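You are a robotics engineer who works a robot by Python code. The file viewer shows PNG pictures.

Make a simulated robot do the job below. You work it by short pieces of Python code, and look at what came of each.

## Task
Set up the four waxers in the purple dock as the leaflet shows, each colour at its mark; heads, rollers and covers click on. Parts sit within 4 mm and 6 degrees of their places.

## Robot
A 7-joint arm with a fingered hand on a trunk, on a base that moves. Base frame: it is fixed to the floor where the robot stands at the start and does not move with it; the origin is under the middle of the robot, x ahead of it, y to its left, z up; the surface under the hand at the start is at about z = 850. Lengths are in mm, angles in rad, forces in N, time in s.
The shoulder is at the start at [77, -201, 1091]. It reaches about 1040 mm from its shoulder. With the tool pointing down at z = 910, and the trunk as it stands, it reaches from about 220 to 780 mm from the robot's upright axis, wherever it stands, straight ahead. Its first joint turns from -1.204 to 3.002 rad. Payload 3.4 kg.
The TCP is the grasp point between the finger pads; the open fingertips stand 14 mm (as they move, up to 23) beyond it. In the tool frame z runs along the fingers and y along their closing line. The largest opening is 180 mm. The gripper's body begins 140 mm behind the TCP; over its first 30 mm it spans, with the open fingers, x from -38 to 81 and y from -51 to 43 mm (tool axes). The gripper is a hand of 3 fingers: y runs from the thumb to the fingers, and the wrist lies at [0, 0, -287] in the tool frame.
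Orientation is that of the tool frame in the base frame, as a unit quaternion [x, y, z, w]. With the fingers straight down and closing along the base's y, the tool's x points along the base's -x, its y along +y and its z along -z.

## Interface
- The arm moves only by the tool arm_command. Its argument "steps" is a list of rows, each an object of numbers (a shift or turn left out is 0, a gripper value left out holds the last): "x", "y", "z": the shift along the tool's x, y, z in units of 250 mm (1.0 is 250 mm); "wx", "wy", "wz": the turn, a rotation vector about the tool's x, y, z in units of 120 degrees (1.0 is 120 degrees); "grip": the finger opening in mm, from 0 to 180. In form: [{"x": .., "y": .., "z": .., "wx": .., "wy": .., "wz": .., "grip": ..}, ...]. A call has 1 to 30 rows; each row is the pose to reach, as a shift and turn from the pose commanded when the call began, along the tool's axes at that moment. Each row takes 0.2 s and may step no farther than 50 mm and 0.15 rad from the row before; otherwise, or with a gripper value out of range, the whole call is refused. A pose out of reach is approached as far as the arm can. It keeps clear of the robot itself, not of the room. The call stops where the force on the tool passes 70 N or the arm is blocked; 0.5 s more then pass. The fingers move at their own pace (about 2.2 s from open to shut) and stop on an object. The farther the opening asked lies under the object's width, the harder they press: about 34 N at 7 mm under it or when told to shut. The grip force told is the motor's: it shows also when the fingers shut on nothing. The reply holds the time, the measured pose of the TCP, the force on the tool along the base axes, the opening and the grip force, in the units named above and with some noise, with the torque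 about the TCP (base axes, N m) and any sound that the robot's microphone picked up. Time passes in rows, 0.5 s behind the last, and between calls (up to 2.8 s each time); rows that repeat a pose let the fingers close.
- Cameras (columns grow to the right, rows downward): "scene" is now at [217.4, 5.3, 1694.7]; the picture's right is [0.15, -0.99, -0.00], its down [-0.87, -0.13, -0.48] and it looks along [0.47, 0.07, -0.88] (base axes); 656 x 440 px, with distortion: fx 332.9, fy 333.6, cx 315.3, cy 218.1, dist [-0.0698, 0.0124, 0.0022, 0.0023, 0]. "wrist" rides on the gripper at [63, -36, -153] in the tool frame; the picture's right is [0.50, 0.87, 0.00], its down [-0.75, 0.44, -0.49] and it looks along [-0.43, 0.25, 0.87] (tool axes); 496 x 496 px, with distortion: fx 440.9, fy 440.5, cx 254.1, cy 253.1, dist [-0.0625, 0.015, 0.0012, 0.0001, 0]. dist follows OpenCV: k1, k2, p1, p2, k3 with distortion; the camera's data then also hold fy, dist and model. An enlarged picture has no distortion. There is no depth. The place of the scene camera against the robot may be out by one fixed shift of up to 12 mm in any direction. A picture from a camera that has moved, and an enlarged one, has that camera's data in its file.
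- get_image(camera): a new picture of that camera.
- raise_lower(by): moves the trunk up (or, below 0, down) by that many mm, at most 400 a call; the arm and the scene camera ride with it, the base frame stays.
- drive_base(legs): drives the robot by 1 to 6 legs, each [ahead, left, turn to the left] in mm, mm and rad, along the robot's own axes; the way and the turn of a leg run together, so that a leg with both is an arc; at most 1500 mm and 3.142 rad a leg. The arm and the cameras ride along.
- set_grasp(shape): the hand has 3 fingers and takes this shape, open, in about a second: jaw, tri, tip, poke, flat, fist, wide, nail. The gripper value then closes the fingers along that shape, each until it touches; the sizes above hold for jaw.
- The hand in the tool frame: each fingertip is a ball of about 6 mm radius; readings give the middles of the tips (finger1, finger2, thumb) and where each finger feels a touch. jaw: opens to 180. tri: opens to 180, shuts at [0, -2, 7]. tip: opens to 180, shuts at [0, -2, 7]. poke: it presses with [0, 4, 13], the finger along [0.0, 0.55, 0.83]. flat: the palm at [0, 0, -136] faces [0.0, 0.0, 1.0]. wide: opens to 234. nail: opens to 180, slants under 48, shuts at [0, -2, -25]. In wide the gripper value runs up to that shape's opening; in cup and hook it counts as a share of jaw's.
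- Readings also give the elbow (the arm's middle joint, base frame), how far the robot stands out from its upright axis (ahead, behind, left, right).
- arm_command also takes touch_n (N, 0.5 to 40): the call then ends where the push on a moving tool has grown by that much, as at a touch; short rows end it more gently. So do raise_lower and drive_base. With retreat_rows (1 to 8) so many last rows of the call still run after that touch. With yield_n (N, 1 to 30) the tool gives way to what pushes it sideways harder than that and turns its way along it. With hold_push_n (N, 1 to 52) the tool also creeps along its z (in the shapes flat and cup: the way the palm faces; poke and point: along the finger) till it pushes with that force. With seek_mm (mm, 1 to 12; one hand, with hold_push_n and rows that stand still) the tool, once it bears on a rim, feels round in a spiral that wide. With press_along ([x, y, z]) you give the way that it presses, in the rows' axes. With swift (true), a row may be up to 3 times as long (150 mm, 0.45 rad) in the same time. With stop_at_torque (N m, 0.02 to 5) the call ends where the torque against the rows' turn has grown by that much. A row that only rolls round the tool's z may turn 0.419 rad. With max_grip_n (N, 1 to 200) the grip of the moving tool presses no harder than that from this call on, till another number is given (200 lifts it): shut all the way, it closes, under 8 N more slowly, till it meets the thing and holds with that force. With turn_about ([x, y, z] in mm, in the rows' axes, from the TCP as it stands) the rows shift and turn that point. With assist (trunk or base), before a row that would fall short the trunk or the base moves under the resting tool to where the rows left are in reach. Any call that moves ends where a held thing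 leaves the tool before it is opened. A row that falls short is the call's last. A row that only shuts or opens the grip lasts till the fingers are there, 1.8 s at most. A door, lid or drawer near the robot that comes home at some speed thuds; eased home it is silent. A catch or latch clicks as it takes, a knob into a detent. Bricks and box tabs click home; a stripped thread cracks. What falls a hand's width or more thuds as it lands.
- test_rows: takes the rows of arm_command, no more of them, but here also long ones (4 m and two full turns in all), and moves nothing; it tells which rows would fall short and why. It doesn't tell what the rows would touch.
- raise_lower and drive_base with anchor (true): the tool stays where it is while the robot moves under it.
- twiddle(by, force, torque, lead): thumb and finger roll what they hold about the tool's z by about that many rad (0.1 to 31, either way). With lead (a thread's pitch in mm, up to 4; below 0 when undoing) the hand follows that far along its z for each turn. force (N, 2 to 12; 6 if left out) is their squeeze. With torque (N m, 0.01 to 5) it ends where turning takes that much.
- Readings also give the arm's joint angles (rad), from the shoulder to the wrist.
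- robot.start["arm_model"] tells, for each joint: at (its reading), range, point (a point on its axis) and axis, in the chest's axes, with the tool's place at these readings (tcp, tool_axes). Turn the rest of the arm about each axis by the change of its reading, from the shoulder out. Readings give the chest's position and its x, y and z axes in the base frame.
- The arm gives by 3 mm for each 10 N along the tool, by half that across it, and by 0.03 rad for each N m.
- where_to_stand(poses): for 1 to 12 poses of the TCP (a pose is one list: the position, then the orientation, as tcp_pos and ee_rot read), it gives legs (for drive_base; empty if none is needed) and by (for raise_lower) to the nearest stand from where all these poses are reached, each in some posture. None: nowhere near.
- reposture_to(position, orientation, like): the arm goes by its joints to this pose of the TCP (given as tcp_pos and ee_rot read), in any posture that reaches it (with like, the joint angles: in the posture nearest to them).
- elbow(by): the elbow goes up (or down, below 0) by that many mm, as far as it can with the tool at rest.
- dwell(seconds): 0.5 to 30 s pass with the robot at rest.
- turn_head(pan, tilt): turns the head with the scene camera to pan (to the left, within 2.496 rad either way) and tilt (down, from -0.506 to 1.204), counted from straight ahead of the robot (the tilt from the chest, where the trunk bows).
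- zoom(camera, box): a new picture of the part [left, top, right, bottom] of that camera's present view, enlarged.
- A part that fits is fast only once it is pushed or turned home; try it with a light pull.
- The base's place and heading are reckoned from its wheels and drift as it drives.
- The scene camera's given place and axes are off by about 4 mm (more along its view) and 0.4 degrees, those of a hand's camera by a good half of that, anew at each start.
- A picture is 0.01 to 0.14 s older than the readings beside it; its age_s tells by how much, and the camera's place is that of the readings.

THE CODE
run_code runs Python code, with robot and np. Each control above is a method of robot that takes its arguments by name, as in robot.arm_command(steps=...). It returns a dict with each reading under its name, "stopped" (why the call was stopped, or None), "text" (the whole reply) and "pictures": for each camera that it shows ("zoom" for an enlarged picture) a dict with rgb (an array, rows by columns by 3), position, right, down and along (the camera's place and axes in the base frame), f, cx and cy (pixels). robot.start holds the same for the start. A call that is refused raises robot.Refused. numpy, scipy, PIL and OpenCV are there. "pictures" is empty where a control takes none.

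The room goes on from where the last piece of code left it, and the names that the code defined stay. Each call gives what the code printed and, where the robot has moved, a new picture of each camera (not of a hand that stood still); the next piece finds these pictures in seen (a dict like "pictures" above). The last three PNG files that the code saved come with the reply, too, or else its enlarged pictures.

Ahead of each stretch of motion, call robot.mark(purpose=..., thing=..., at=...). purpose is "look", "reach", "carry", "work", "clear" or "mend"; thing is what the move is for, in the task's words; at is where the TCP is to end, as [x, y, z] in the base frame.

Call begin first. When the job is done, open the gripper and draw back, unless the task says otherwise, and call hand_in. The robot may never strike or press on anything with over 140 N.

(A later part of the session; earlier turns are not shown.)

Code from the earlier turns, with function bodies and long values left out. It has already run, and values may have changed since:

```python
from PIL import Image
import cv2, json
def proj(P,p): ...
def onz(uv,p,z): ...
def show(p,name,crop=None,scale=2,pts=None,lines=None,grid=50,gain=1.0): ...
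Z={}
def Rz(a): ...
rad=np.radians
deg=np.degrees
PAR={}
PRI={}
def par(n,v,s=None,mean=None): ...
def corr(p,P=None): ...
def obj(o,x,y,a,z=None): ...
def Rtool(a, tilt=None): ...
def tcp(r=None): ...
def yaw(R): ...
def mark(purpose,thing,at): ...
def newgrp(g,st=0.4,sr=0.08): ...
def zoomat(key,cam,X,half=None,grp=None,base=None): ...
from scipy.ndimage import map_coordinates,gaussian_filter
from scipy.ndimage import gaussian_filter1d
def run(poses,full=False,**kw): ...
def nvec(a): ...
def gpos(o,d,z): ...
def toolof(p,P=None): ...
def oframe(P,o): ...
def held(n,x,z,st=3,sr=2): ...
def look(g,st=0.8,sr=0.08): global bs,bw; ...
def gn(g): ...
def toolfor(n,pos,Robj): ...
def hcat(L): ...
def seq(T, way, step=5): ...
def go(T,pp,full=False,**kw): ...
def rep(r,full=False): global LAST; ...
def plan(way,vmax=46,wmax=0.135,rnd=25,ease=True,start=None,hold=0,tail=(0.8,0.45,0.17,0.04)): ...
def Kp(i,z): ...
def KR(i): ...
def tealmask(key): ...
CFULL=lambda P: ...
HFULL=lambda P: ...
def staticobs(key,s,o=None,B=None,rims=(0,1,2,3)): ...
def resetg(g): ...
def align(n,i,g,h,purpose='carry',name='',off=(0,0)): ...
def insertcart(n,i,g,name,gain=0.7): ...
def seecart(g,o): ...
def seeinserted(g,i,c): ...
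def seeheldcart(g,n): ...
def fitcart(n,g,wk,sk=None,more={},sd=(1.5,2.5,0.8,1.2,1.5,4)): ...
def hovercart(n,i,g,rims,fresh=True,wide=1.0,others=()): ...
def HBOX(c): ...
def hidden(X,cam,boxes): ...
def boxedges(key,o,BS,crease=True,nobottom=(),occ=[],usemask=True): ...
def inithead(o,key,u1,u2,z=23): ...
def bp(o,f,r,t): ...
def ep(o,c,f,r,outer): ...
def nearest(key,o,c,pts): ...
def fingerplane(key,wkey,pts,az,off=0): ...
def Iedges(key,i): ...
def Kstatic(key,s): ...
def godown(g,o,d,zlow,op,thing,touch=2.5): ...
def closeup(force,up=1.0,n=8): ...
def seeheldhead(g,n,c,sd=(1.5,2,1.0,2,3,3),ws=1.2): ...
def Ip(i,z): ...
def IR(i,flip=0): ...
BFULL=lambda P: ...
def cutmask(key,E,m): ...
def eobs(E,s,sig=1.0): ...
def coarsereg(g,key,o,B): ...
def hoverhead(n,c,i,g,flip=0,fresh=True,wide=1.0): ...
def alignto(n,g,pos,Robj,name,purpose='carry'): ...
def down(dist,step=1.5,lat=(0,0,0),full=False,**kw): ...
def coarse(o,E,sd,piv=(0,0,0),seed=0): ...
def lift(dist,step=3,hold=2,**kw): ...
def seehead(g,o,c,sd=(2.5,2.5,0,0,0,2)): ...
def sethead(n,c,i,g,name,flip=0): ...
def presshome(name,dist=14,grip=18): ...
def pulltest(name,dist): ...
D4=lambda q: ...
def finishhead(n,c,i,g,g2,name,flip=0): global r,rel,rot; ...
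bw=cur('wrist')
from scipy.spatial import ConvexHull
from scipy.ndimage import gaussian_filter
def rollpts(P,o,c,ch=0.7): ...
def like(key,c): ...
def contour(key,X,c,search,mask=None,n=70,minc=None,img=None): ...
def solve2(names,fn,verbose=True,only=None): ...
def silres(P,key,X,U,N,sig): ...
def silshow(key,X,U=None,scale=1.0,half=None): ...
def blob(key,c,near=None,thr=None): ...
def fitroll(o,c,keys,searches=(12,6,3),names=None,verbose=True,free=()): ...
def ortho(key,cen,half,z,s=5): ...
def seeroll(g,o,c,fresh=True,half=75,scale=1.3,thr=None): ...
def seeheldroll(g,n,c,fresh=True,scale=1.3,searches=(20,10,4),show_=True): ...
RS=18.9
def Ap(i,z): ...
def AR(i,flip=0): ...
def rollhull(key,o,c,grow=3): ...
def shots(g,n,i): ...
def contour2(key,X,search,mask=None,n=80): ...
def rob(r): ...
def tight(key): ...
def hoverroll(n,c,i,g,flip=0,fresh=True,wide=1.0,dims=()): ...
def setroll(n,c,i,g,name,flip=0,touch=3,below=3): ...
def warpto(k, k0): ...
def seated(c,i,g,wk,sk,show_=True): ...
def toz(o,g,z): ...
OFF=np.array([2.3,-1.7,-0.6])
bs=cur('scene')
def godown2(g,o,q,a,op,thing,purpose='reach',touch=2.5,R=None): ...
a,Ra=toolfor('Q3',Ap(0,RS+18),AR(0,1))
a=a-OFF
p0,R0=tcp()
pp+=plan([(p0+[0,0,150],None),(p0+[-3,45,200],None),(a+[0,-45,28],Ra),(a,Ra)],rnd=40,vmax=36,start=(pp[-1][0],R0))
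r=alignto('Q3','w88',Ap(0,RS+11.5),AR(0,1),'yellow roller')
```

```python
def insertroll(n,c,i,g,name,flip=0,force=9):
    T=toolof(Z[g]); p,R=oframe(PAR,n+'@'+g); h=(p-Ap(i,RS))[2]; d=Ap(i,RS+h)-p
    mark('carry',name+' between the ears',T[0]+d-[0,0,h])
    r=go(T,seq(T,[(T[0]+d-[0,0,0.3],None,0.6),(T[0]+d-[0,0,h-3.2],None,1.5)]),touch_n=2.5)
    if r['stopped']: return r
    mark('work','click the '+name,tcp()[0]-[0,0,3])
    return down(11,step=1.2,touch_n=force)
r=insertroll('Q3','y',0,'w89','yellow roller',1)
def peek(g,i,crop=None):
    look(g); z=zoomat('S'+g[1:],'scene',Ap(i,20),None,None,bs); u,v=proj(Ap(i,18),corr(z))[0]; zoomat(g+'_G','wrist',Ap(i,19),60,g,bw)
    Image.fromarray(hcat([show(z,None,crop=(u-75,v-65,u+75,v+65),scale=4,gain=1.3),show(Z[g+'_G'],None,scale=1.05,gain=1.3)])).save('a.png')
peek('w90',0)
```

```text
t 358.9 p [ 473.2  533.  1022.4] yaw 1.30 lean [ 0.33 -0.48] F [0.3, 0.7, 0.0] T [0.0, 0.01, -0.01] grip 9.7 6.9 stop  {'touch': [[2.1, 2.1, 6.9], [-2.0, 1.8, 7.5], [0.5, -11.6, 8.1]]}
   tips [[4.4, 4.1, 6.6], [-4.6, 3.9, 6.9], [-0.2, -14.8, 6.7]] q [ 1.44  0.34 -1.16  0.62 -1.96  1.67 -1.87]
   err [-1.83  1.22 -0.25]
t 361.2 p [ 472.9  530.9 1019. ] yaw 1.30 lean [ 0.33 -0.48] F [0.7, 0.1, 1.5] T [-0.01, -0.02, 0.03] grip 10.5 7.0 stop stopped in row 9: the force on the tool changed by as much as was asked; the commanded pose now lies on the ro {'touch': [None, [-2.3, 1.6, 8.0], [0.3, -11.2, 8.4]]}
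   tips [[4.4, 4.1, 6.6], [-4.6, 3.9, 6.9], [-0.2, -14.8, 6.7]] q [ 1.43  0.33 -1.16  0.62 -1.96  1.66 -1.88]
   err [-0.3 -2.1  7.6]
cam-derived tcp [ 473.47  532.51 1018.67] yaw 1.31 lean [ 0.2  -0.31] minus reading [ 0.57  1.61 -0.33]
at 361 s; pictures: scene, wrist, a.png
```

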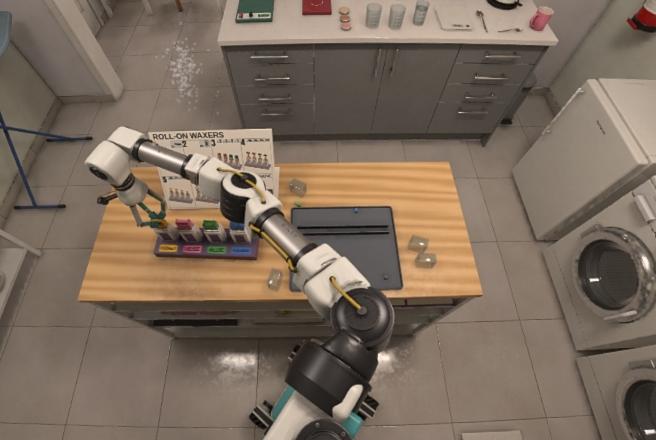

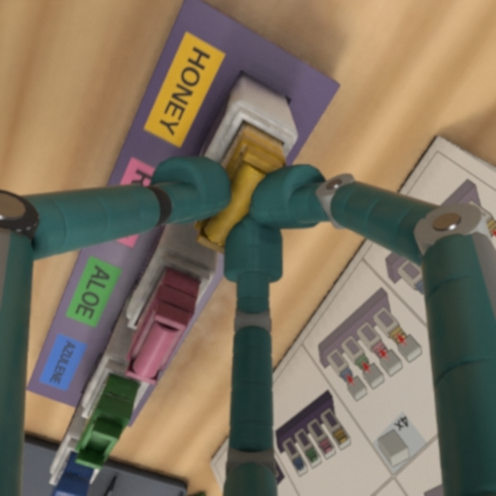

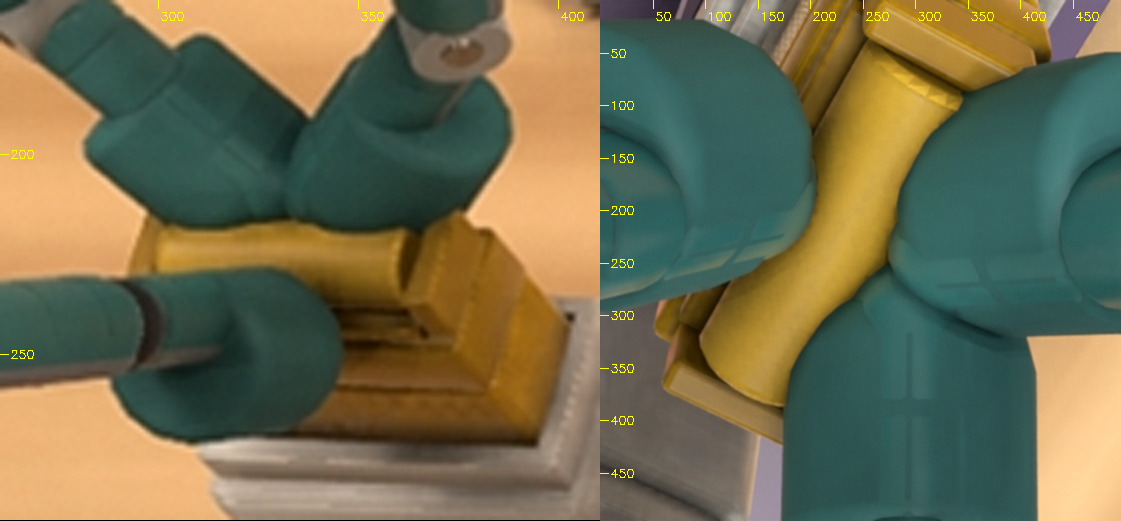

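```python
def regrip(name,up=2.8,op=20,force=5):
    T=tcp(); mark('work','click the '+name,T[0]+[0,0,up-2])
    rep(robot.arm_command(steps=[{'grip':op}]))
    q=T[0]+[0,0,up]; return go(T,[(q,T[1],op)]+[(q,T[1],0)]*5,max_grip_n=force)
r=regrip('yellow roller',2.8)
r=down(9,step=1.2,touch_n=9)
peek('w91',0)
```

```text
t 362.4 p [ 473.6  532.6 1018.2] yaw 1.30 lean [ 0.33 -0.48] F [-1.2, -0.5, 0.1] T [0.02, 0.01, -0.04] grip 21.0 5.8 stop  {'mean force': [-0.05, 0.07, 1.3], 'touch': [None, [-17.4, 3.5, 5.7], [0.3, -9.8, 8.9]]}
   tips [[14.2, 8.8, 7.6], [-15.6, 9.3, 6.8], [-0.2, -14.8, 6.7]] q [ 1.43  0.34 -1.16  0.62 -1.96  1.67 -1.88]
t 363.9 p [ 475.2  531.9 1021.9] yaw 1.30 lean [ 0.25 -0.4 ] F [0.4, -0.4, 0.6] T [-0.01, -0.01, 0.01] grip 15.0 5.4 stop  {'mean force': [-0.25, -0.18, 0.42], 'touch': [[9.2, 2.1, 10.3], [-6.8, 1.8, 9.5], [0.1, -8.2, 9.2]]}
   tips [[7.7, 6.1, 6.0], [-7.7, 6.7, 5.8], [-0.1, -12.1, 7.7]] q [ 1.44  0.34 -1.16  0.62 -1.96  1.67 -1.88]
   err [ 1.6 -0.7  0.9]
t 366.2 p [ 475.3  532.9 1019.2] yaw 1.30 lean [ 0.25 -0.4 ] F [-1.0, 1.3, 3.4] T [0.01, 0.02, 0.01] grip 15.1 5.3 stop stopped in row 8: the force on the tool changed by as much as was asked; the commanded pose now lies on the ro {'touch': [[8.4, 2.8, 10.1], [-7.4, 2.5, 9.9], [0.5, -8.0, 8.8]], 'heard': 'snap'}
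   tips [[7.2, 6.3, 5.4], [-6.7, 7.1, 5.0], [-0.1, -12.1, 7.7]] q [ 1.43  0.33 -1.16  0.61 -1.96  1.66 -1.88]
   err [0.1 1.  6.3]
cam-derived tcp [ 472.85  533.25 1020.51] yaw 1.25 lean [ 0.22 -0.25] minus reading [-2.45  0.35  1.31]
at 366 s; pictures: scene, wrist, a.png
```

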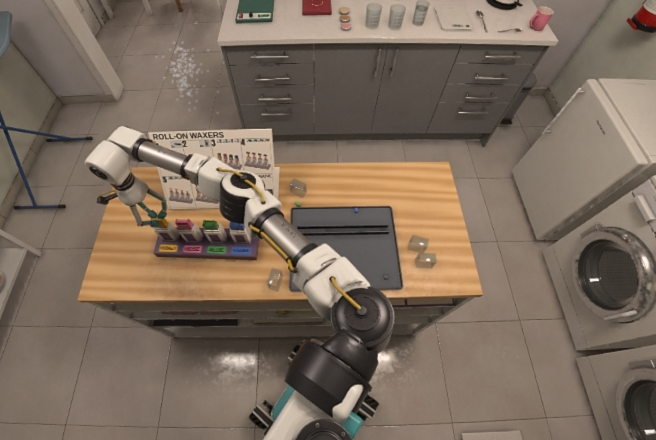

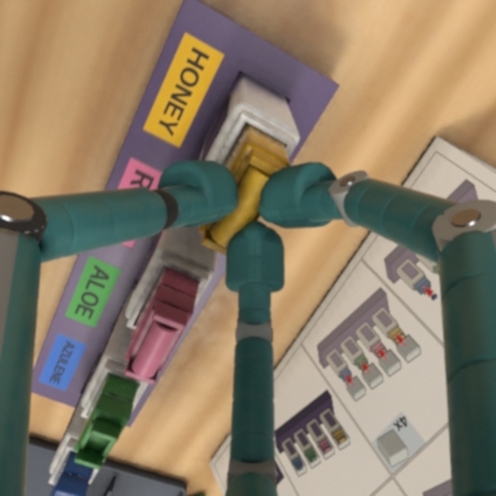

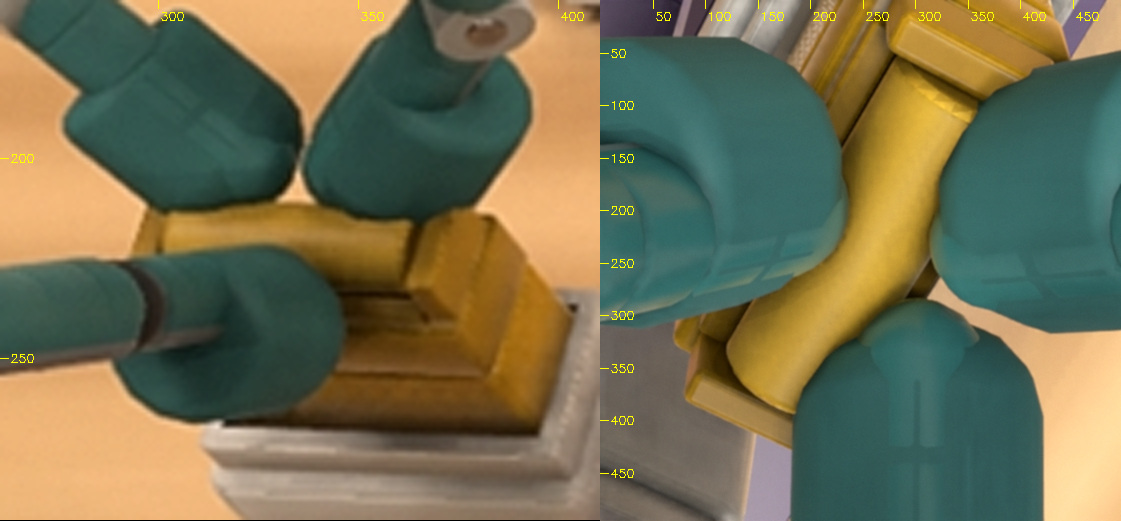

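```python
def rollpull(name,d=3.6):
    mark('work','light pull on the '+name,tcp()[0]+[0,0,d])
    return rep(robot.arm_command(steps=[{'z':-s*d/250} for s in (0.2,0.45,0.7,0.9,1,1,1)]))
r=rollpull('yellow roller',3.8)
peek('w92',0)
```

```text
t 367.7 p [ 475.3  533.6 1020.9] yaw 1.30 lean [ 0.33 -0.48] F [0.0, 0.3, -0.5] T [0.04, 0.0, 0.01] grip 14.9 5.0 stop  {'mean force': [-0.15, 0.16, -1.2], 'touch': [[8.5, 2.6, 11.1], [-7.9, 2.7, 10.7], [-0.5, -8.0, 9.2]]}
   tips [[6.8, 7.5, 4.7], [-6.7, 7.1, 5.0], [-0.1, -12.1, 7.7]] q [ 1.44  0.33 -1.16  0.61 -1.96  1.67 -1.88]
cam-derived tcp [ 474.92  532.38 1019.95] yaw 1.31 lean [ 0.11 -0.44] minus reading [-0.38 -1.22 -0.95]
at 368 s; pictures: scene, wrist, a.png
```

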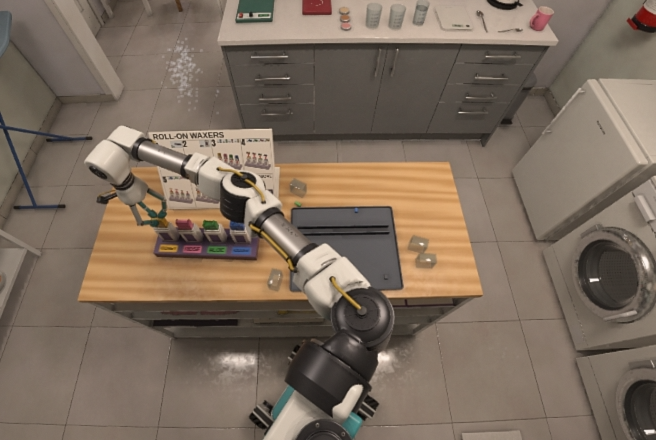

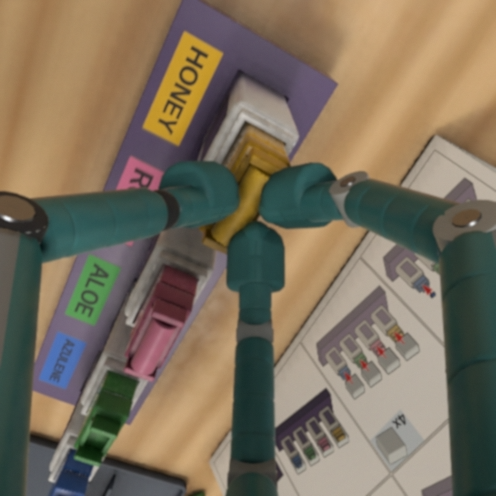

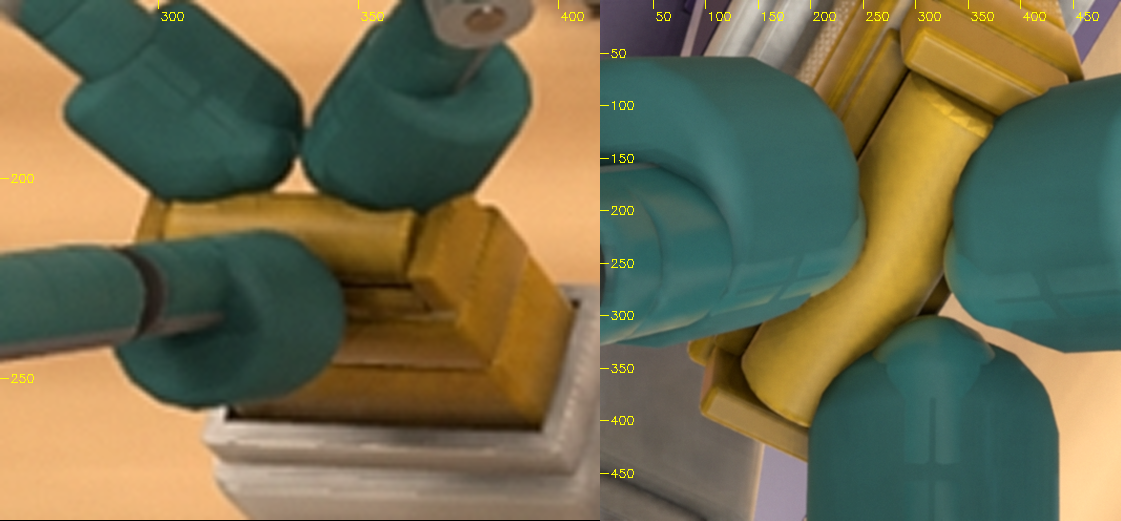

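```python
ks=['w85_c1','w32_c1','w27_cov','w_cov1']
for k in ks: print(k,Z[k]['rgb'].shape,Z[k]['f'],corr(Z[k])['position'],Z[k].get('stand'),Z[k].get('grp'))
def enh(k,scale=1.4,crop=None,lines=None,pts=None,lo=1,hi=99.5):
    im=Z[k]['rgb'].astype(float); a,b=np.percentile(im,(lo,hi)); return show({'rgb':np.clip((im-a)/(b-a)*255,0,255)},None,scale=scale,crop=crop,lines=lines,pts=pts)
Image.fromarray(hcat([enh(k,1.5) for k in ks[:2]])).save('a.png')
Image.fromarray(hcat([enh(k,1.5) for k in ks[2:]])).save('b.png')
Image.fromarray(hcat([enh('S64_rg',4,(240,80,400,300)),enh('S63_c34',4,(210,90,420,320))])).save('c.png')
```

```text
w85_c1 (496, 496, 3) 2133.6 [ 452.97  367.66 1225.93] 0 w85
w32_c1 (496, 496, 3) 1945.7 [ 860.46 -183.59 1169.99] 0 w32
w27_cov (496, 496, 3) 1497.6 [ 796.75 -268.4  1168.23] 0 w27
w_cov1 (496, 496, 3) 2177.1 [ 416.57  -72.53 1326.4 ] 1 w0
at 368 s; pictures: a.png, b.png, c.png
```

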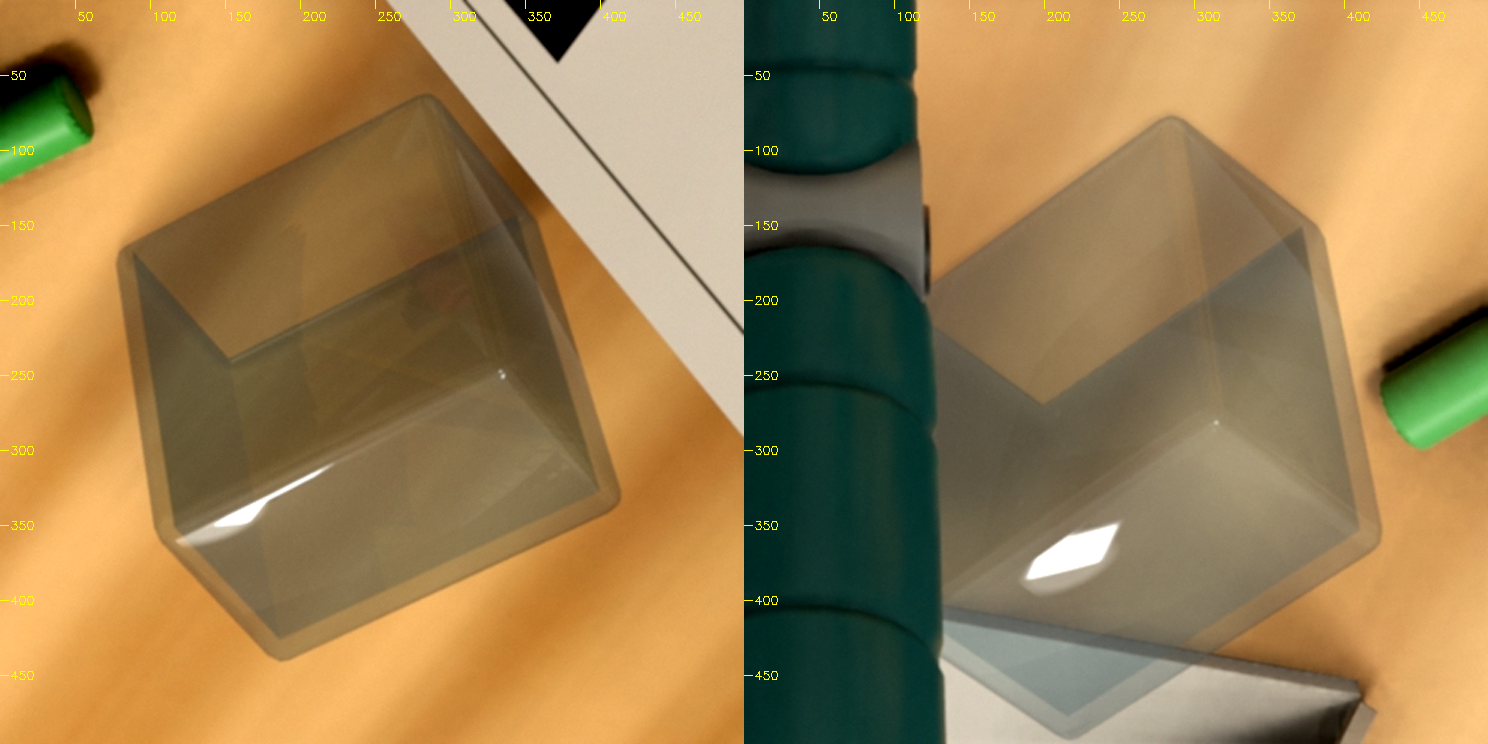

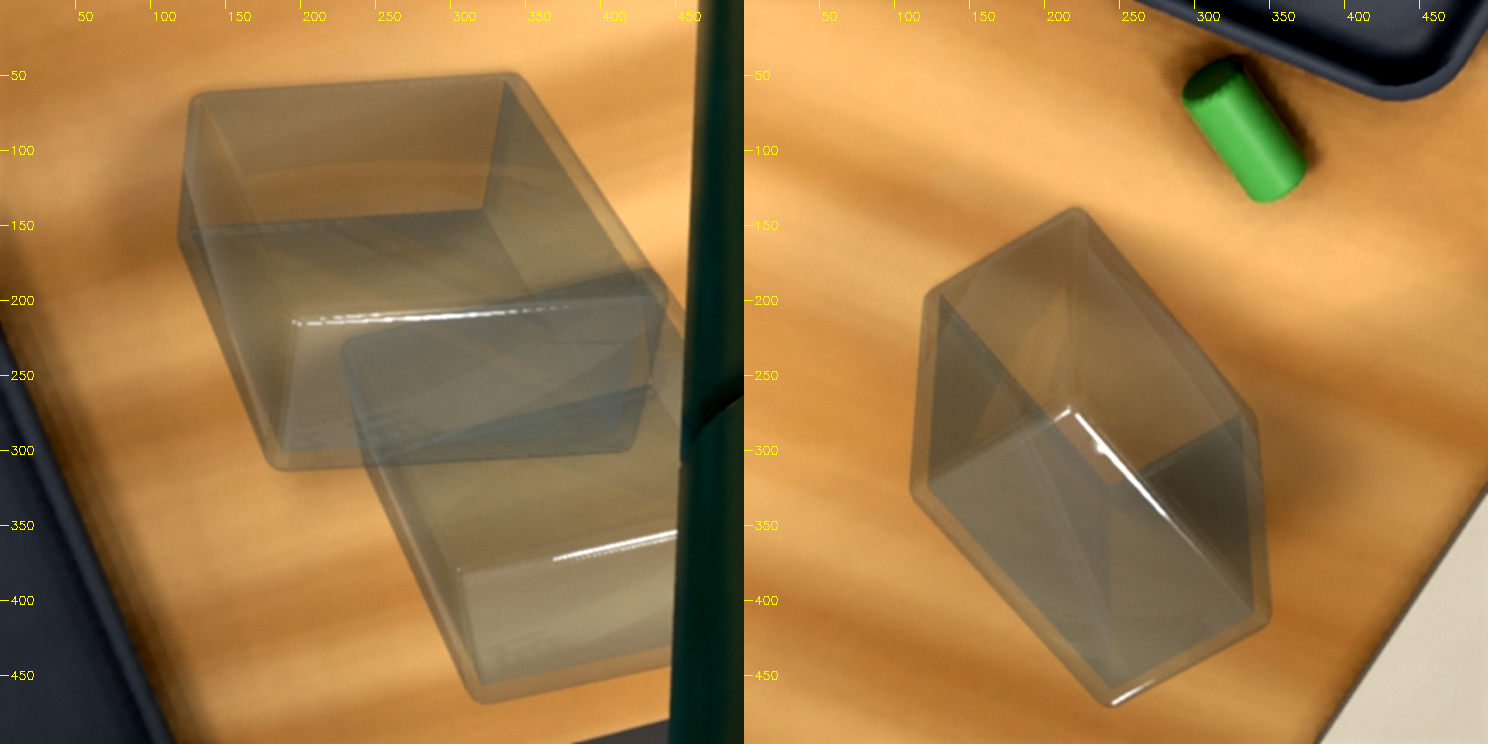

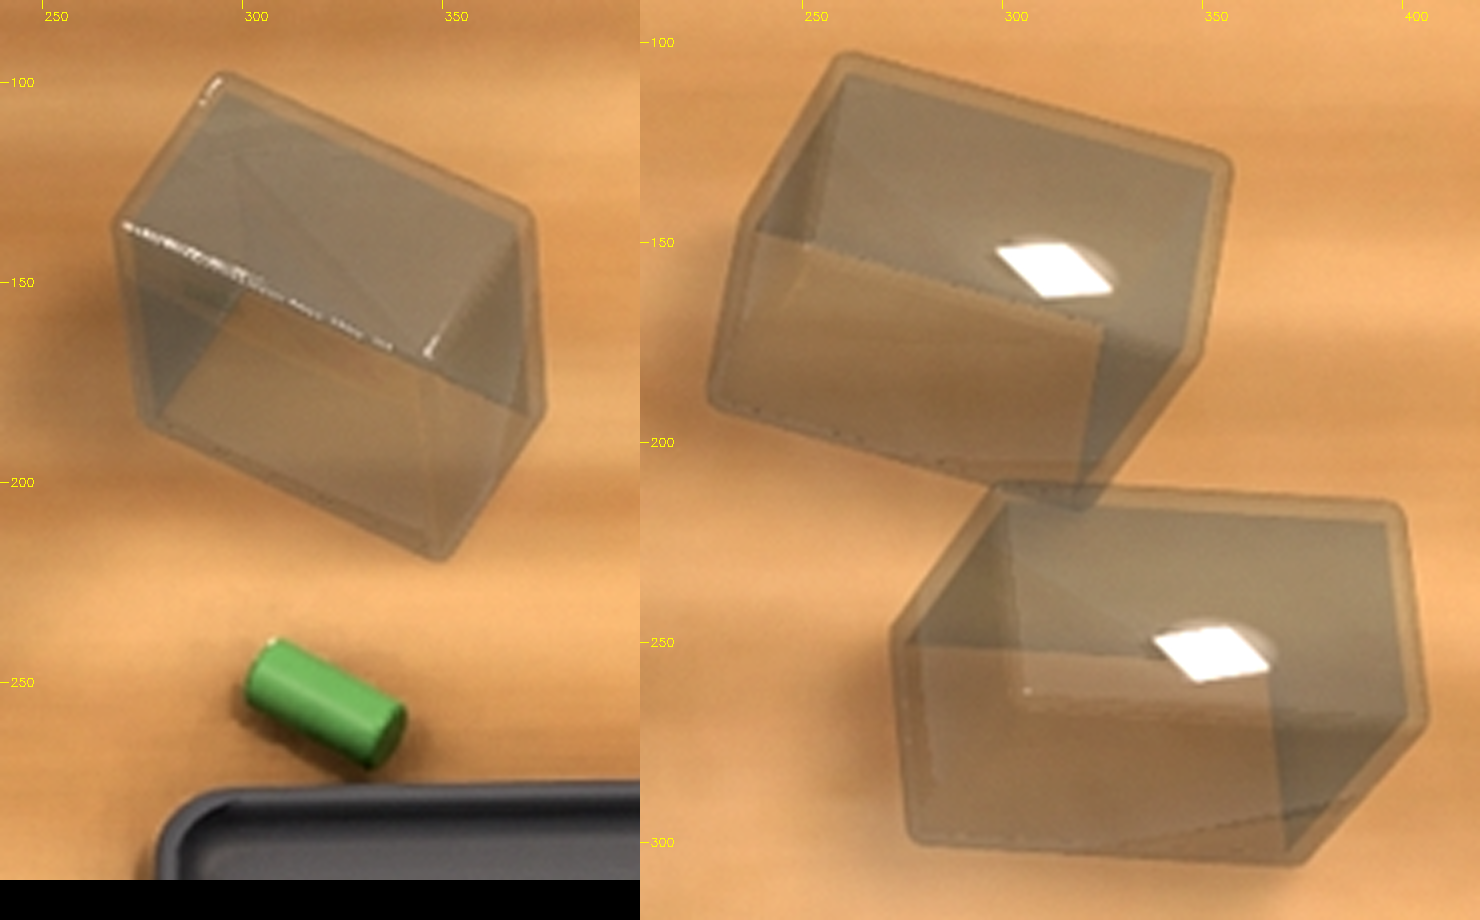

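```python
par('vT',33,3); par('vW',56,3); par('vH',52,5); par('vR',1.5,0.5)
_sp=np.array([[np.cos(a)*np.cos(b),np.sin(a)*np.cos(b),np.sin(b)] for a in np.linspace(0,np.pi/2,4) for b in np.linspace(0,np.pi/2,4)])
def covpts(P,o):
    p,R=oframe(P,o); r=P['vR']; X=[]
    for sx in (-1,1):
        for sy in (-1,1):
            c=np.array([sx*(P['vT']/2-r),sy*(P['vW']/2-r),0]); X.append(c+[0,0,P['vH']-r]+_sp*[sx*r,sy*r,r]); X.append(c+[0,0,r*0.5]+_sp*[sx*r,sy*r,-r*0.5])
    return np.concatenate(X)@R.T+p
def own(k,st=1.5):
    g='r'+k; newgrp(g,st,0.01)
    if 'grp0' not in Z[k]: Z[k]['grp0']=Z[k].get('grp')
    for a,b in zip(gn(g),gn(str(Z[k]['grp0']))): PAR[a]=PAR.get(b,0); PRI[a]=(PAR[a],PRI[a][1])
    Z[k]['grp']=g; return gn(g)[:2]
def covmask(k,o,others=()):
    m=tealmask(k).copy() if k[0]=='w' else np.zeros(Z[k]['rgb'].shape[:2],bool)
    for q in others:
        mm=np.zeros(m.shape,np.uint8); cv2.fillConvexPoly(mm,cv2.convexHull(np.round(proj(covpts(PAR,q),corr(Z[k]))).astype(np.int32)),1); m|=cv2.dilate(mm,np.ones((9,9),np.uint8))>0
    return m
def fitcov(items,searches,free=(),verbose=True):
    for s in searches:
        C={(o,k):contour(k,covpts(PAR,o),'b',s*(1 if k[0]=='w' else 0.5),covmask(k,o,oth),n=90) for o,k,oth in items}
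        fn=lambda P:np.concatenate([silres(P,k,covpts(P,o),*C[o,k],1.2 if k[0]=='w' else 0.7) for o,k,_ in items])
        solve2(sum([[o+'_x',o+'_y',o+'_a'] for o,_,_ in items],[])+list(free),fn,verbose and s==searches[-1],only=('V','v'))
    return C
def corners(k,uv,z=852): return onz(uv,corr(Z[k]),z)[:,:2]
for nm,k,uv in [('V1','S64_rg',[(275,184),(350,219),(376,181)]),('V3','S63_c34',[(227,190),(321,217)]),('V4','S63_c34',[(277,300),(375,306)]),('V1','w85_c1',[(78,166),(286,63)])]:
    c_=corners(k,uv); print(nm,c_,np.linalg.norm(np.diff(c_,axis=0),axis=1),deg(np.arctan2(*(c_[1]-c_[0])[::-1])))
show(Z['S64_c2'],'a.png',crop=(230,130,430,310),scale=4)
```

```text
V1 [[710.13 135.  ]
 [687.27  84.6 ]
 [716.94  70.73]] [55.34 32.75] -114.39958216414539
V3 [[ 501.14 -306.47]
 [ 487.91 -360.5 ]] [55.64] -103.76306545337921
V4 [[ 434.25 -331.19]
 [ 434.75 -387.  ]] [55.81] -89.48706048795586
V1 [[682.74  84.71]
 [706.69 134.67]] [55.4] 64.39344459240917
at 368 s; pictures: a.png
```

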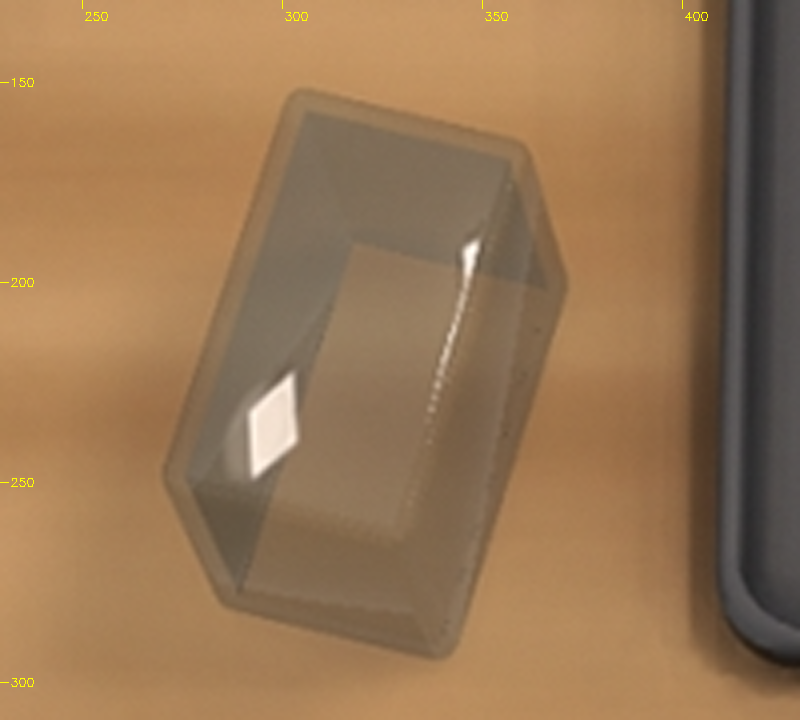

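```python
c_=corners('S64_c2',[(285,281),(342,294),(372,200)]); print(c_); m=(c_[0]+c_[2])/2; a2=deg(np.arctan2(*(c_[2]-c_[1])[::-1]))
obj('V2',m[0],m[1],a2+90); obj('V1',712.5,102.5,155); obj('V3',510.7,-337.4,166.2); obj('V4',451,-359,180.5)
items=[('V1','S64_rg',()),('V1','w85_c1',()),('V1','w32_c1',()),('V2','S64_c2',()),('V3','S63_c34',('V4',)),('V4','S63_c34',('V3',)),('V3','w27_cov',('V4',)),('V4','w27_cov',('V3',))]
G=sum([own(k) for k in dict.fromkeys(k for _,k,_ in items)],[])
PAR['grw85_c1_tx']+=3
C=fitcov(items,(16,10,6,4),free=['vT','vW','vH','vR']+G); print([round(PAR[g],1) for g in G])
L=[cv2.resize(silshow(k,covpts(PAR,o),C[o,k][0][::2],3 if k[0]=='S' else 1,half=85 if k[0]=='S' else None),(370,370)) for o,k,_ in items]
Image.fromarray(np.vstack([hcat(L[:4]),hcat(L[4:])])).save('a.png')
```

```text
[[322.34 163.47]
 [317.41 131.12]
 [372.   121.29]]
n 512 rms 1.33 V1_x=711.58(0.87) V1_y=103.71(0.87) V1_a=155.08(0.16) V2_x=346.28(1.50) V2_y=141.93(1.50) V2_a=79.78(0.18) V3_x=511.02(1.06) V3_y=-335.42(1.06) V3_a=171.48(0.17) V4_x=451.04(1.07) V4_y=-357.28(1.06) V4_a=185.21(0.18) vT=31.21(0.24) vW=54.69(0.17) vH=54.52(0.18) vR=0.27(0.38)
[1.1, 0.1, 2.6, -1.4, -2.1, 1.1, 0.9, -0.5, 0.5, 0.8, 0.3, -0.6]
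at 368 s; pictures: a.png
```

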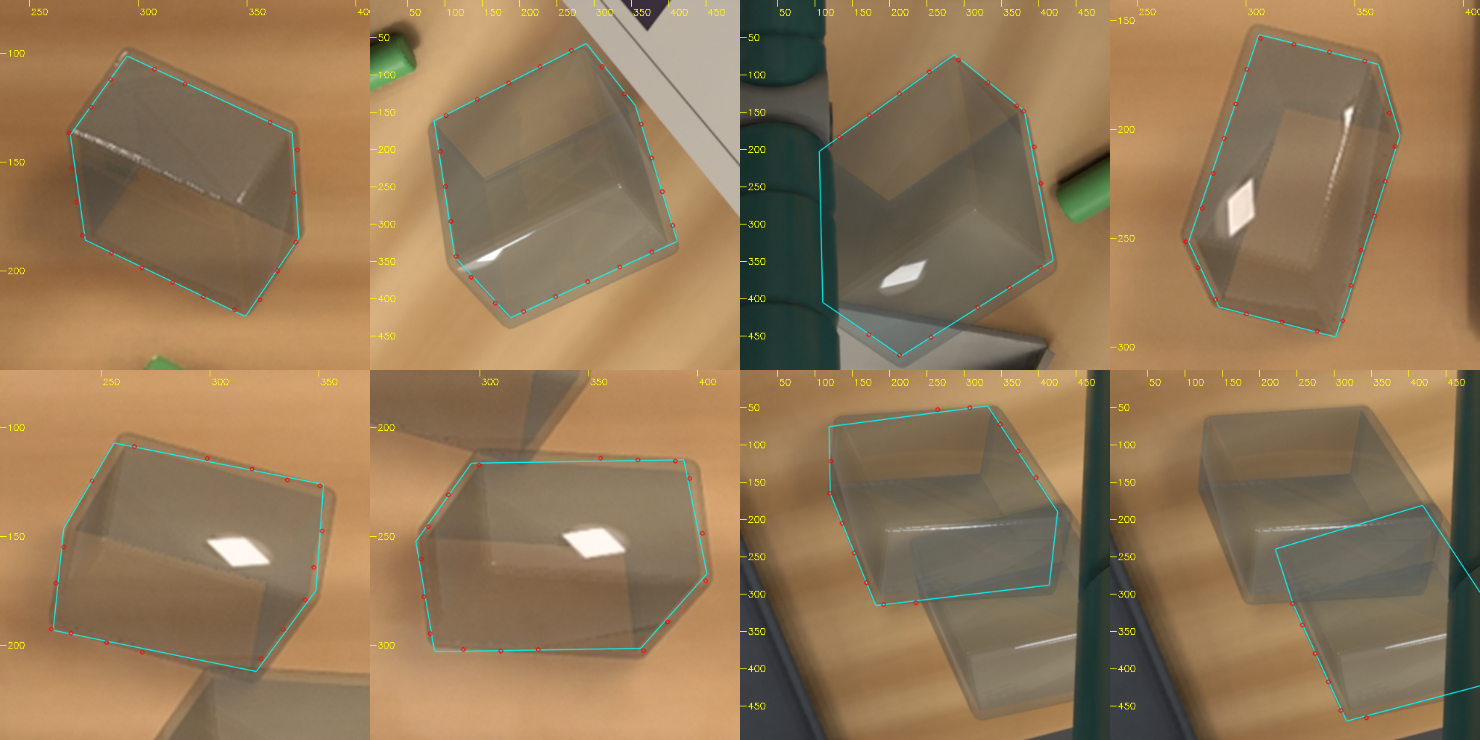

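```python
def contour3(key,X,search,mask=None,n=90,frac=0.4,gmin=0.012):
    uv=proj(X,corr(Z[key])); h=uv[ConvexHull(uv).vertices]; d=np.roll(h,-1,0)-h; l=np.linalg.norm(d,axis=1); S=np.r_[0,np.cumsum(l)]
    im=gaussian_filter(Z[key]['rgb'].astype(float),(0.6,0.6,0))+6; v=np.log(im[...,2])*0.6-np.log(im[...,0]); H,Wd=v.shape; out=[]; ts=np.arange(-search-2,search+2.01,0.25)
    for s in np.linspace(0,S[-1],n,endpoint=False):
        j=np.searchsorted(S,s,'right')-1; q=h[j]+d[j]*(s-S[j])/l[j]; nn=np.array([d[j,1],-d[j,0]])/l[j]; t=np.array([-nn[1],nn[0]]); pts=q+ts[:,None]*nn
        if pts.min()<2 or pts[:,0].max()>Wd-3 or pts[:,1].max()>H-3: continue
        pr=np.mean([map_coordinates(v,(pts+k*t).T[::-1],order=1) for k in (-3,-1.5,0,1.5,3)],0); g=-np.gradient(gaussian_filter1d(pr,3),0.25)
        pk=[k for k in range(8,len(g)-8) if g[k]>=g[k-1] and g[k]>g[k+1] and g[k]>max(gmin,frac*g[8:-8].max())]
        if not pk: continue
        u=q+ts[pk[-1]]*nn
        if mask is not None and any(mask[int(round(min(max(w[1],0),H-1))),int(round(min(max(w[0],0),Wd-1)))] for w in (u,u+3*nn,q)): continue
        out.append((u,nn))
    return (np.array([o[0] for o in out]),np.array([o[1] for o in out])) if out else (np.zeros((0,2)),np.zeros((0,2)))
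def fitcov(items,searches,free=(),verbose=True):
    for s in searches:
        C={(o,k):contour3(k,covpts(PAR,o),s*(1 if k[0]=='w' else 0.6),covmask(k,o,oth)) for o,k,oth in items}
        fn=lambda P:np.concatenate([silres(P,k,covpts(P,o),*C[o,k],1.2 if k[0]=='w' else 0.7) for o,k,_ in items])
        solve2(sum([[o+'_x',o+'_y',o+'_a'] for o,_,_ in items],[])+list(free),fn,verbose and s==searches[-1],only=('V','v'))
    return C
PAR.update(vT=34,vW=57,vH=56,vR=1.5,V3_a=166.5,V4_a=180.5)
C=fitcov(items,(14,10,6,4),free=['vT','vW','vH','vR']+G); print([round(PAR[g],1) for g in G])
L=[cv2.resize(silshow(k,covpts(PAR,o),C[o,k][0],3 if k[0]=='S' else 1,half=85 if k[0]=='S' else None),(370,370)) for o,k,_ in items]
Image.fromarray(np.vstack([hcat(L[:4]),hcat(L[4:])])).save('a.png')
Image.fromarray(hcat([ortho('w85_rg',(652,103),28,860,8),ortho('w44_rg',(652,103),28,857,8),ortho('w32_rg',(652,103),28,857,8)])).save('b.png')
```

```text
n 584 rms 0.34 V1_x=712.01(0.87) V1_y=103.78(0.87) V1_a=155.61(0.17) V2_x=347.44(1.50) V2_y=142.85(1.50) V2_a=79.98(0.18) V3_x=510.79(1.06) V3_y=-336.18(1.06) V3_a=166.28(0.18) V4_x=451.70(1.06) V4_y=-358.14(1.06) V4_a=180.38(0.19) vT=34.37(0.20) vW=57.51(0.13) vH=57.24(0.22) vR=2.24(0.29)
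[0.4, 0.4, 2.8, 0.6, -1.3, -0.3, 0.9, -0.4, 0.9, 0.7, -0.7, 0.3]
at 368 s; pictures: a.png, b.png
```

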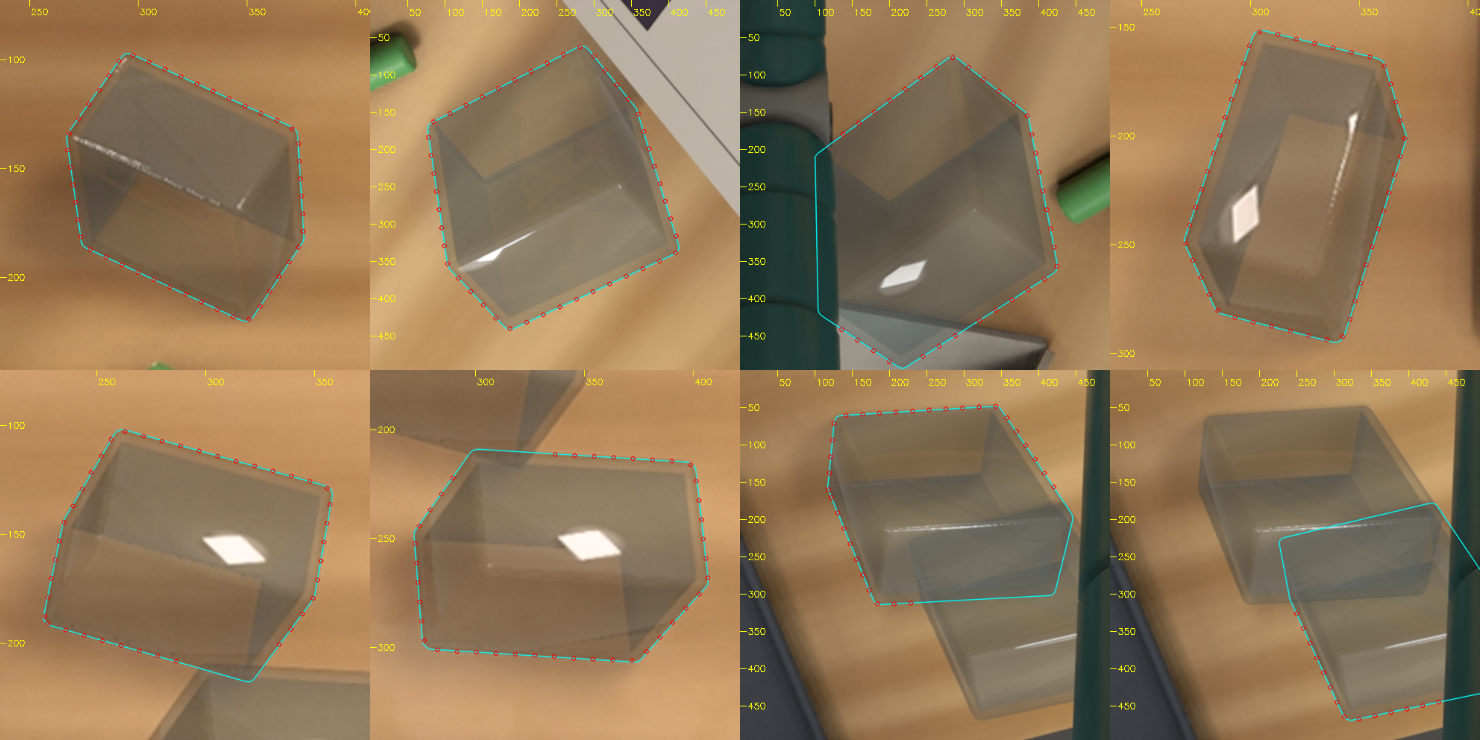

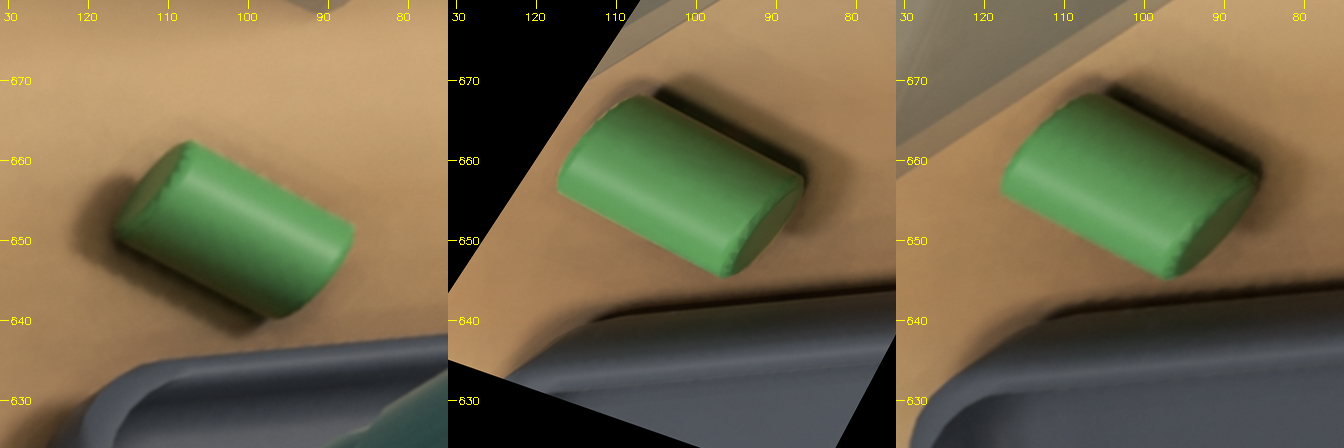

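```python
p0,R0=tcp(); mark('clear','the yellow roller',p0+[0,0,40])
r=rep(robot.arm_command(steps=[{'grip':27}]))
p0,R0=tcp()
ax=PAR['Rb_a']-90; q=np.array([PAR['Rb_x'],PAR['Rb_y'],0])-9.5*nvec(ax); yw=ax+240; print(q,yw)
mark('reach','blue roller',[q[0],q[1],870])
pp=plan([(p0+[0,0,42],None,27),((500,230,1070),325,27),((600,-50,1010),260,27),((q[0],q[1],950),yw,27),((q[0],q[1],907),yw,27)],rnd=40)
print(len(pp)); r=run(pp)
seeroll('w93','Rb','b',half=60); toz('Rb','w93',10.5)
L=[]; newgrp('S93',1.5,0.1)
for k,X in [('S93_K01',(Kp(0,120)+Kp(1,120))/2),('S93_K23',(Kp(2,120)+Kp(3,120))/2)]:
    L.append(show(zoomat(k,'scene',X,None,'S93',bs),None,scale=1.0))
Image.fromarray(hcat(L)).save('b.png')
```

```text
t 368.7 p [ 473.9  532.9 1022.3] yaw 1.30 lean [ 0.33 -0.48] F [0.5, 0.2, 0.3] T [0.04, -0.02, 0.0] grip 27.3 0.0 stop  {'mean force': [0.02, -0.05, -0.49]}
   tips [[16.7, 10.1, 7.4], [-16.2, 9.3, 6.9], [0.4, -20.3, 7.2]] q [ 1.44  0.33 -1.16  0.61 -1.96  1.67 -1.88]
[ 633.  -122.2    0. ] 244.41630466179305
23
t 374.3 p [ 630.  -122.5  905.3] yaw 244.23 lean [-0.25 -0.06] F [-0.1, -0.3, -0.5] T [-0.01, -0.01, -0.03] grip 27.8 0.2 stop  
   tips [[16.7, 10.1, 7.4], [-16.2, 9.3, 6.9], [0.4, -20.3, 7.2]] q [ 0.88  1.9  -1.51  1.62 -1.36  0.97 -0.41]
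   err [-3.  -0.3 -1.7] [-0.06  0.25 -0.18]
cam-derived tcp [ 631.71 -122.65  905.35] yaw 244.36 lean [-0.12  0.08] minus reading [ 1.71 -0.15  0.05]
n 69 rms 0.78 Rb_x=643.00(0.19) Rb_y=-118.77(0.03) Rb_z=8.29(0.59) Rb_a=94.40(0.29)
[ 643.69 -118.76  862.53]
at 374 s; pictures: scene, wrist, a.png, b.png
```

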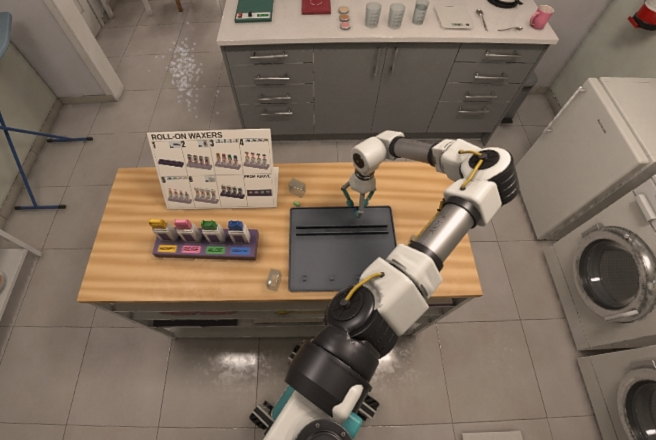

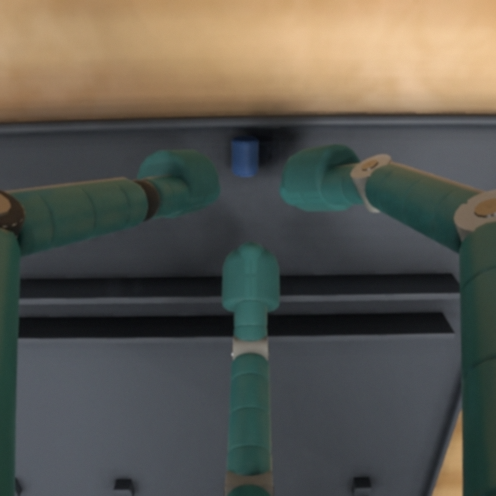

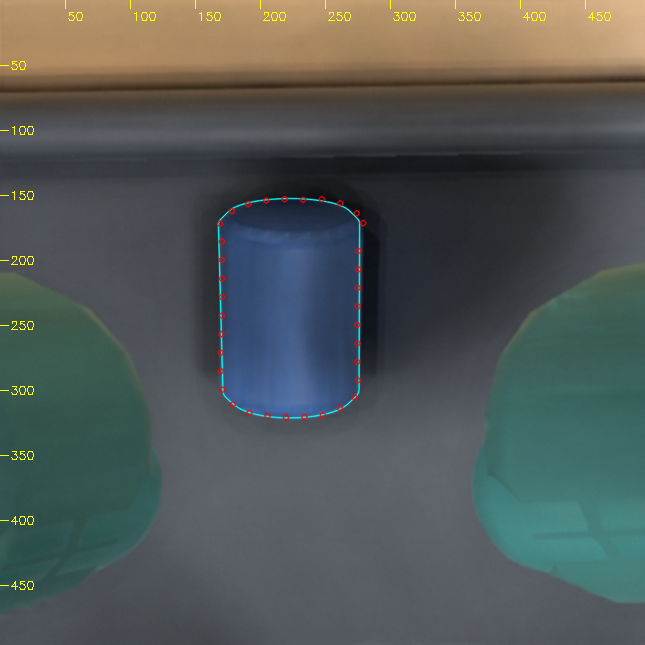

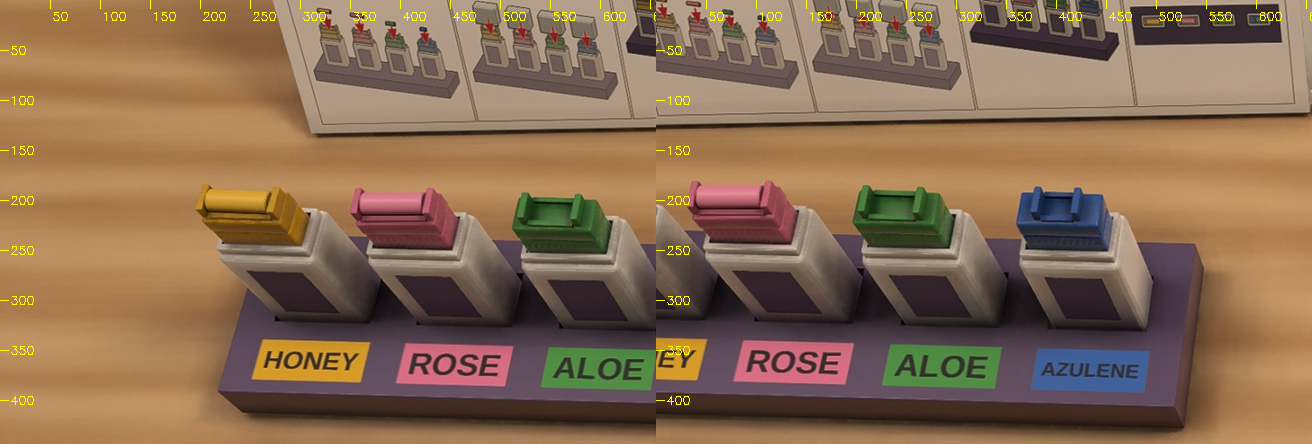

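```python
ax=PAR['Rb_a']-90; q=np.array([643.4,PAR['Rb_y'],866.5])-9.5*nvec(ax); yw=ax+240
r=godown2('w93','Rb',q,yw,26,'blue roller')
if r['stopped']:
    r=rep(robot.arm_command(steps=[{'z':-1.8/250,'grip':10}]*6,max_grip_n=6))
    e=Rz(rad(120))@[9,0,0]; held('Q4',e[0],-9,4,4); par('Q4_y',e[1],4); par('Q4_a',-150+180,5)
    seeheldroll('w94','Q4','b',searches=(20,10,4))
```

```text
t 376.9 p [ 632.2 -117.7  868.5] yaw 244.35 lean [0.25 0.06] F [-0.1, -0.2, 0.6] T [-0.01, 0.04, 0.05] grip 26.4 0.1 stop  {'touch': [None, [-15.5, 9.9, 14.8], None]}
   tips [[16.7, 10.1, 7.4], [-16.2, 9.7, 7.5], [-0.6, -19.6, 6.9]] q [ 0.86  1.84 -1.56  1.58 -1.36  0.89 -0.4 ]
   err [-0.02  1.64  2.05]
at 377 s; pictures: scene, wrist
```

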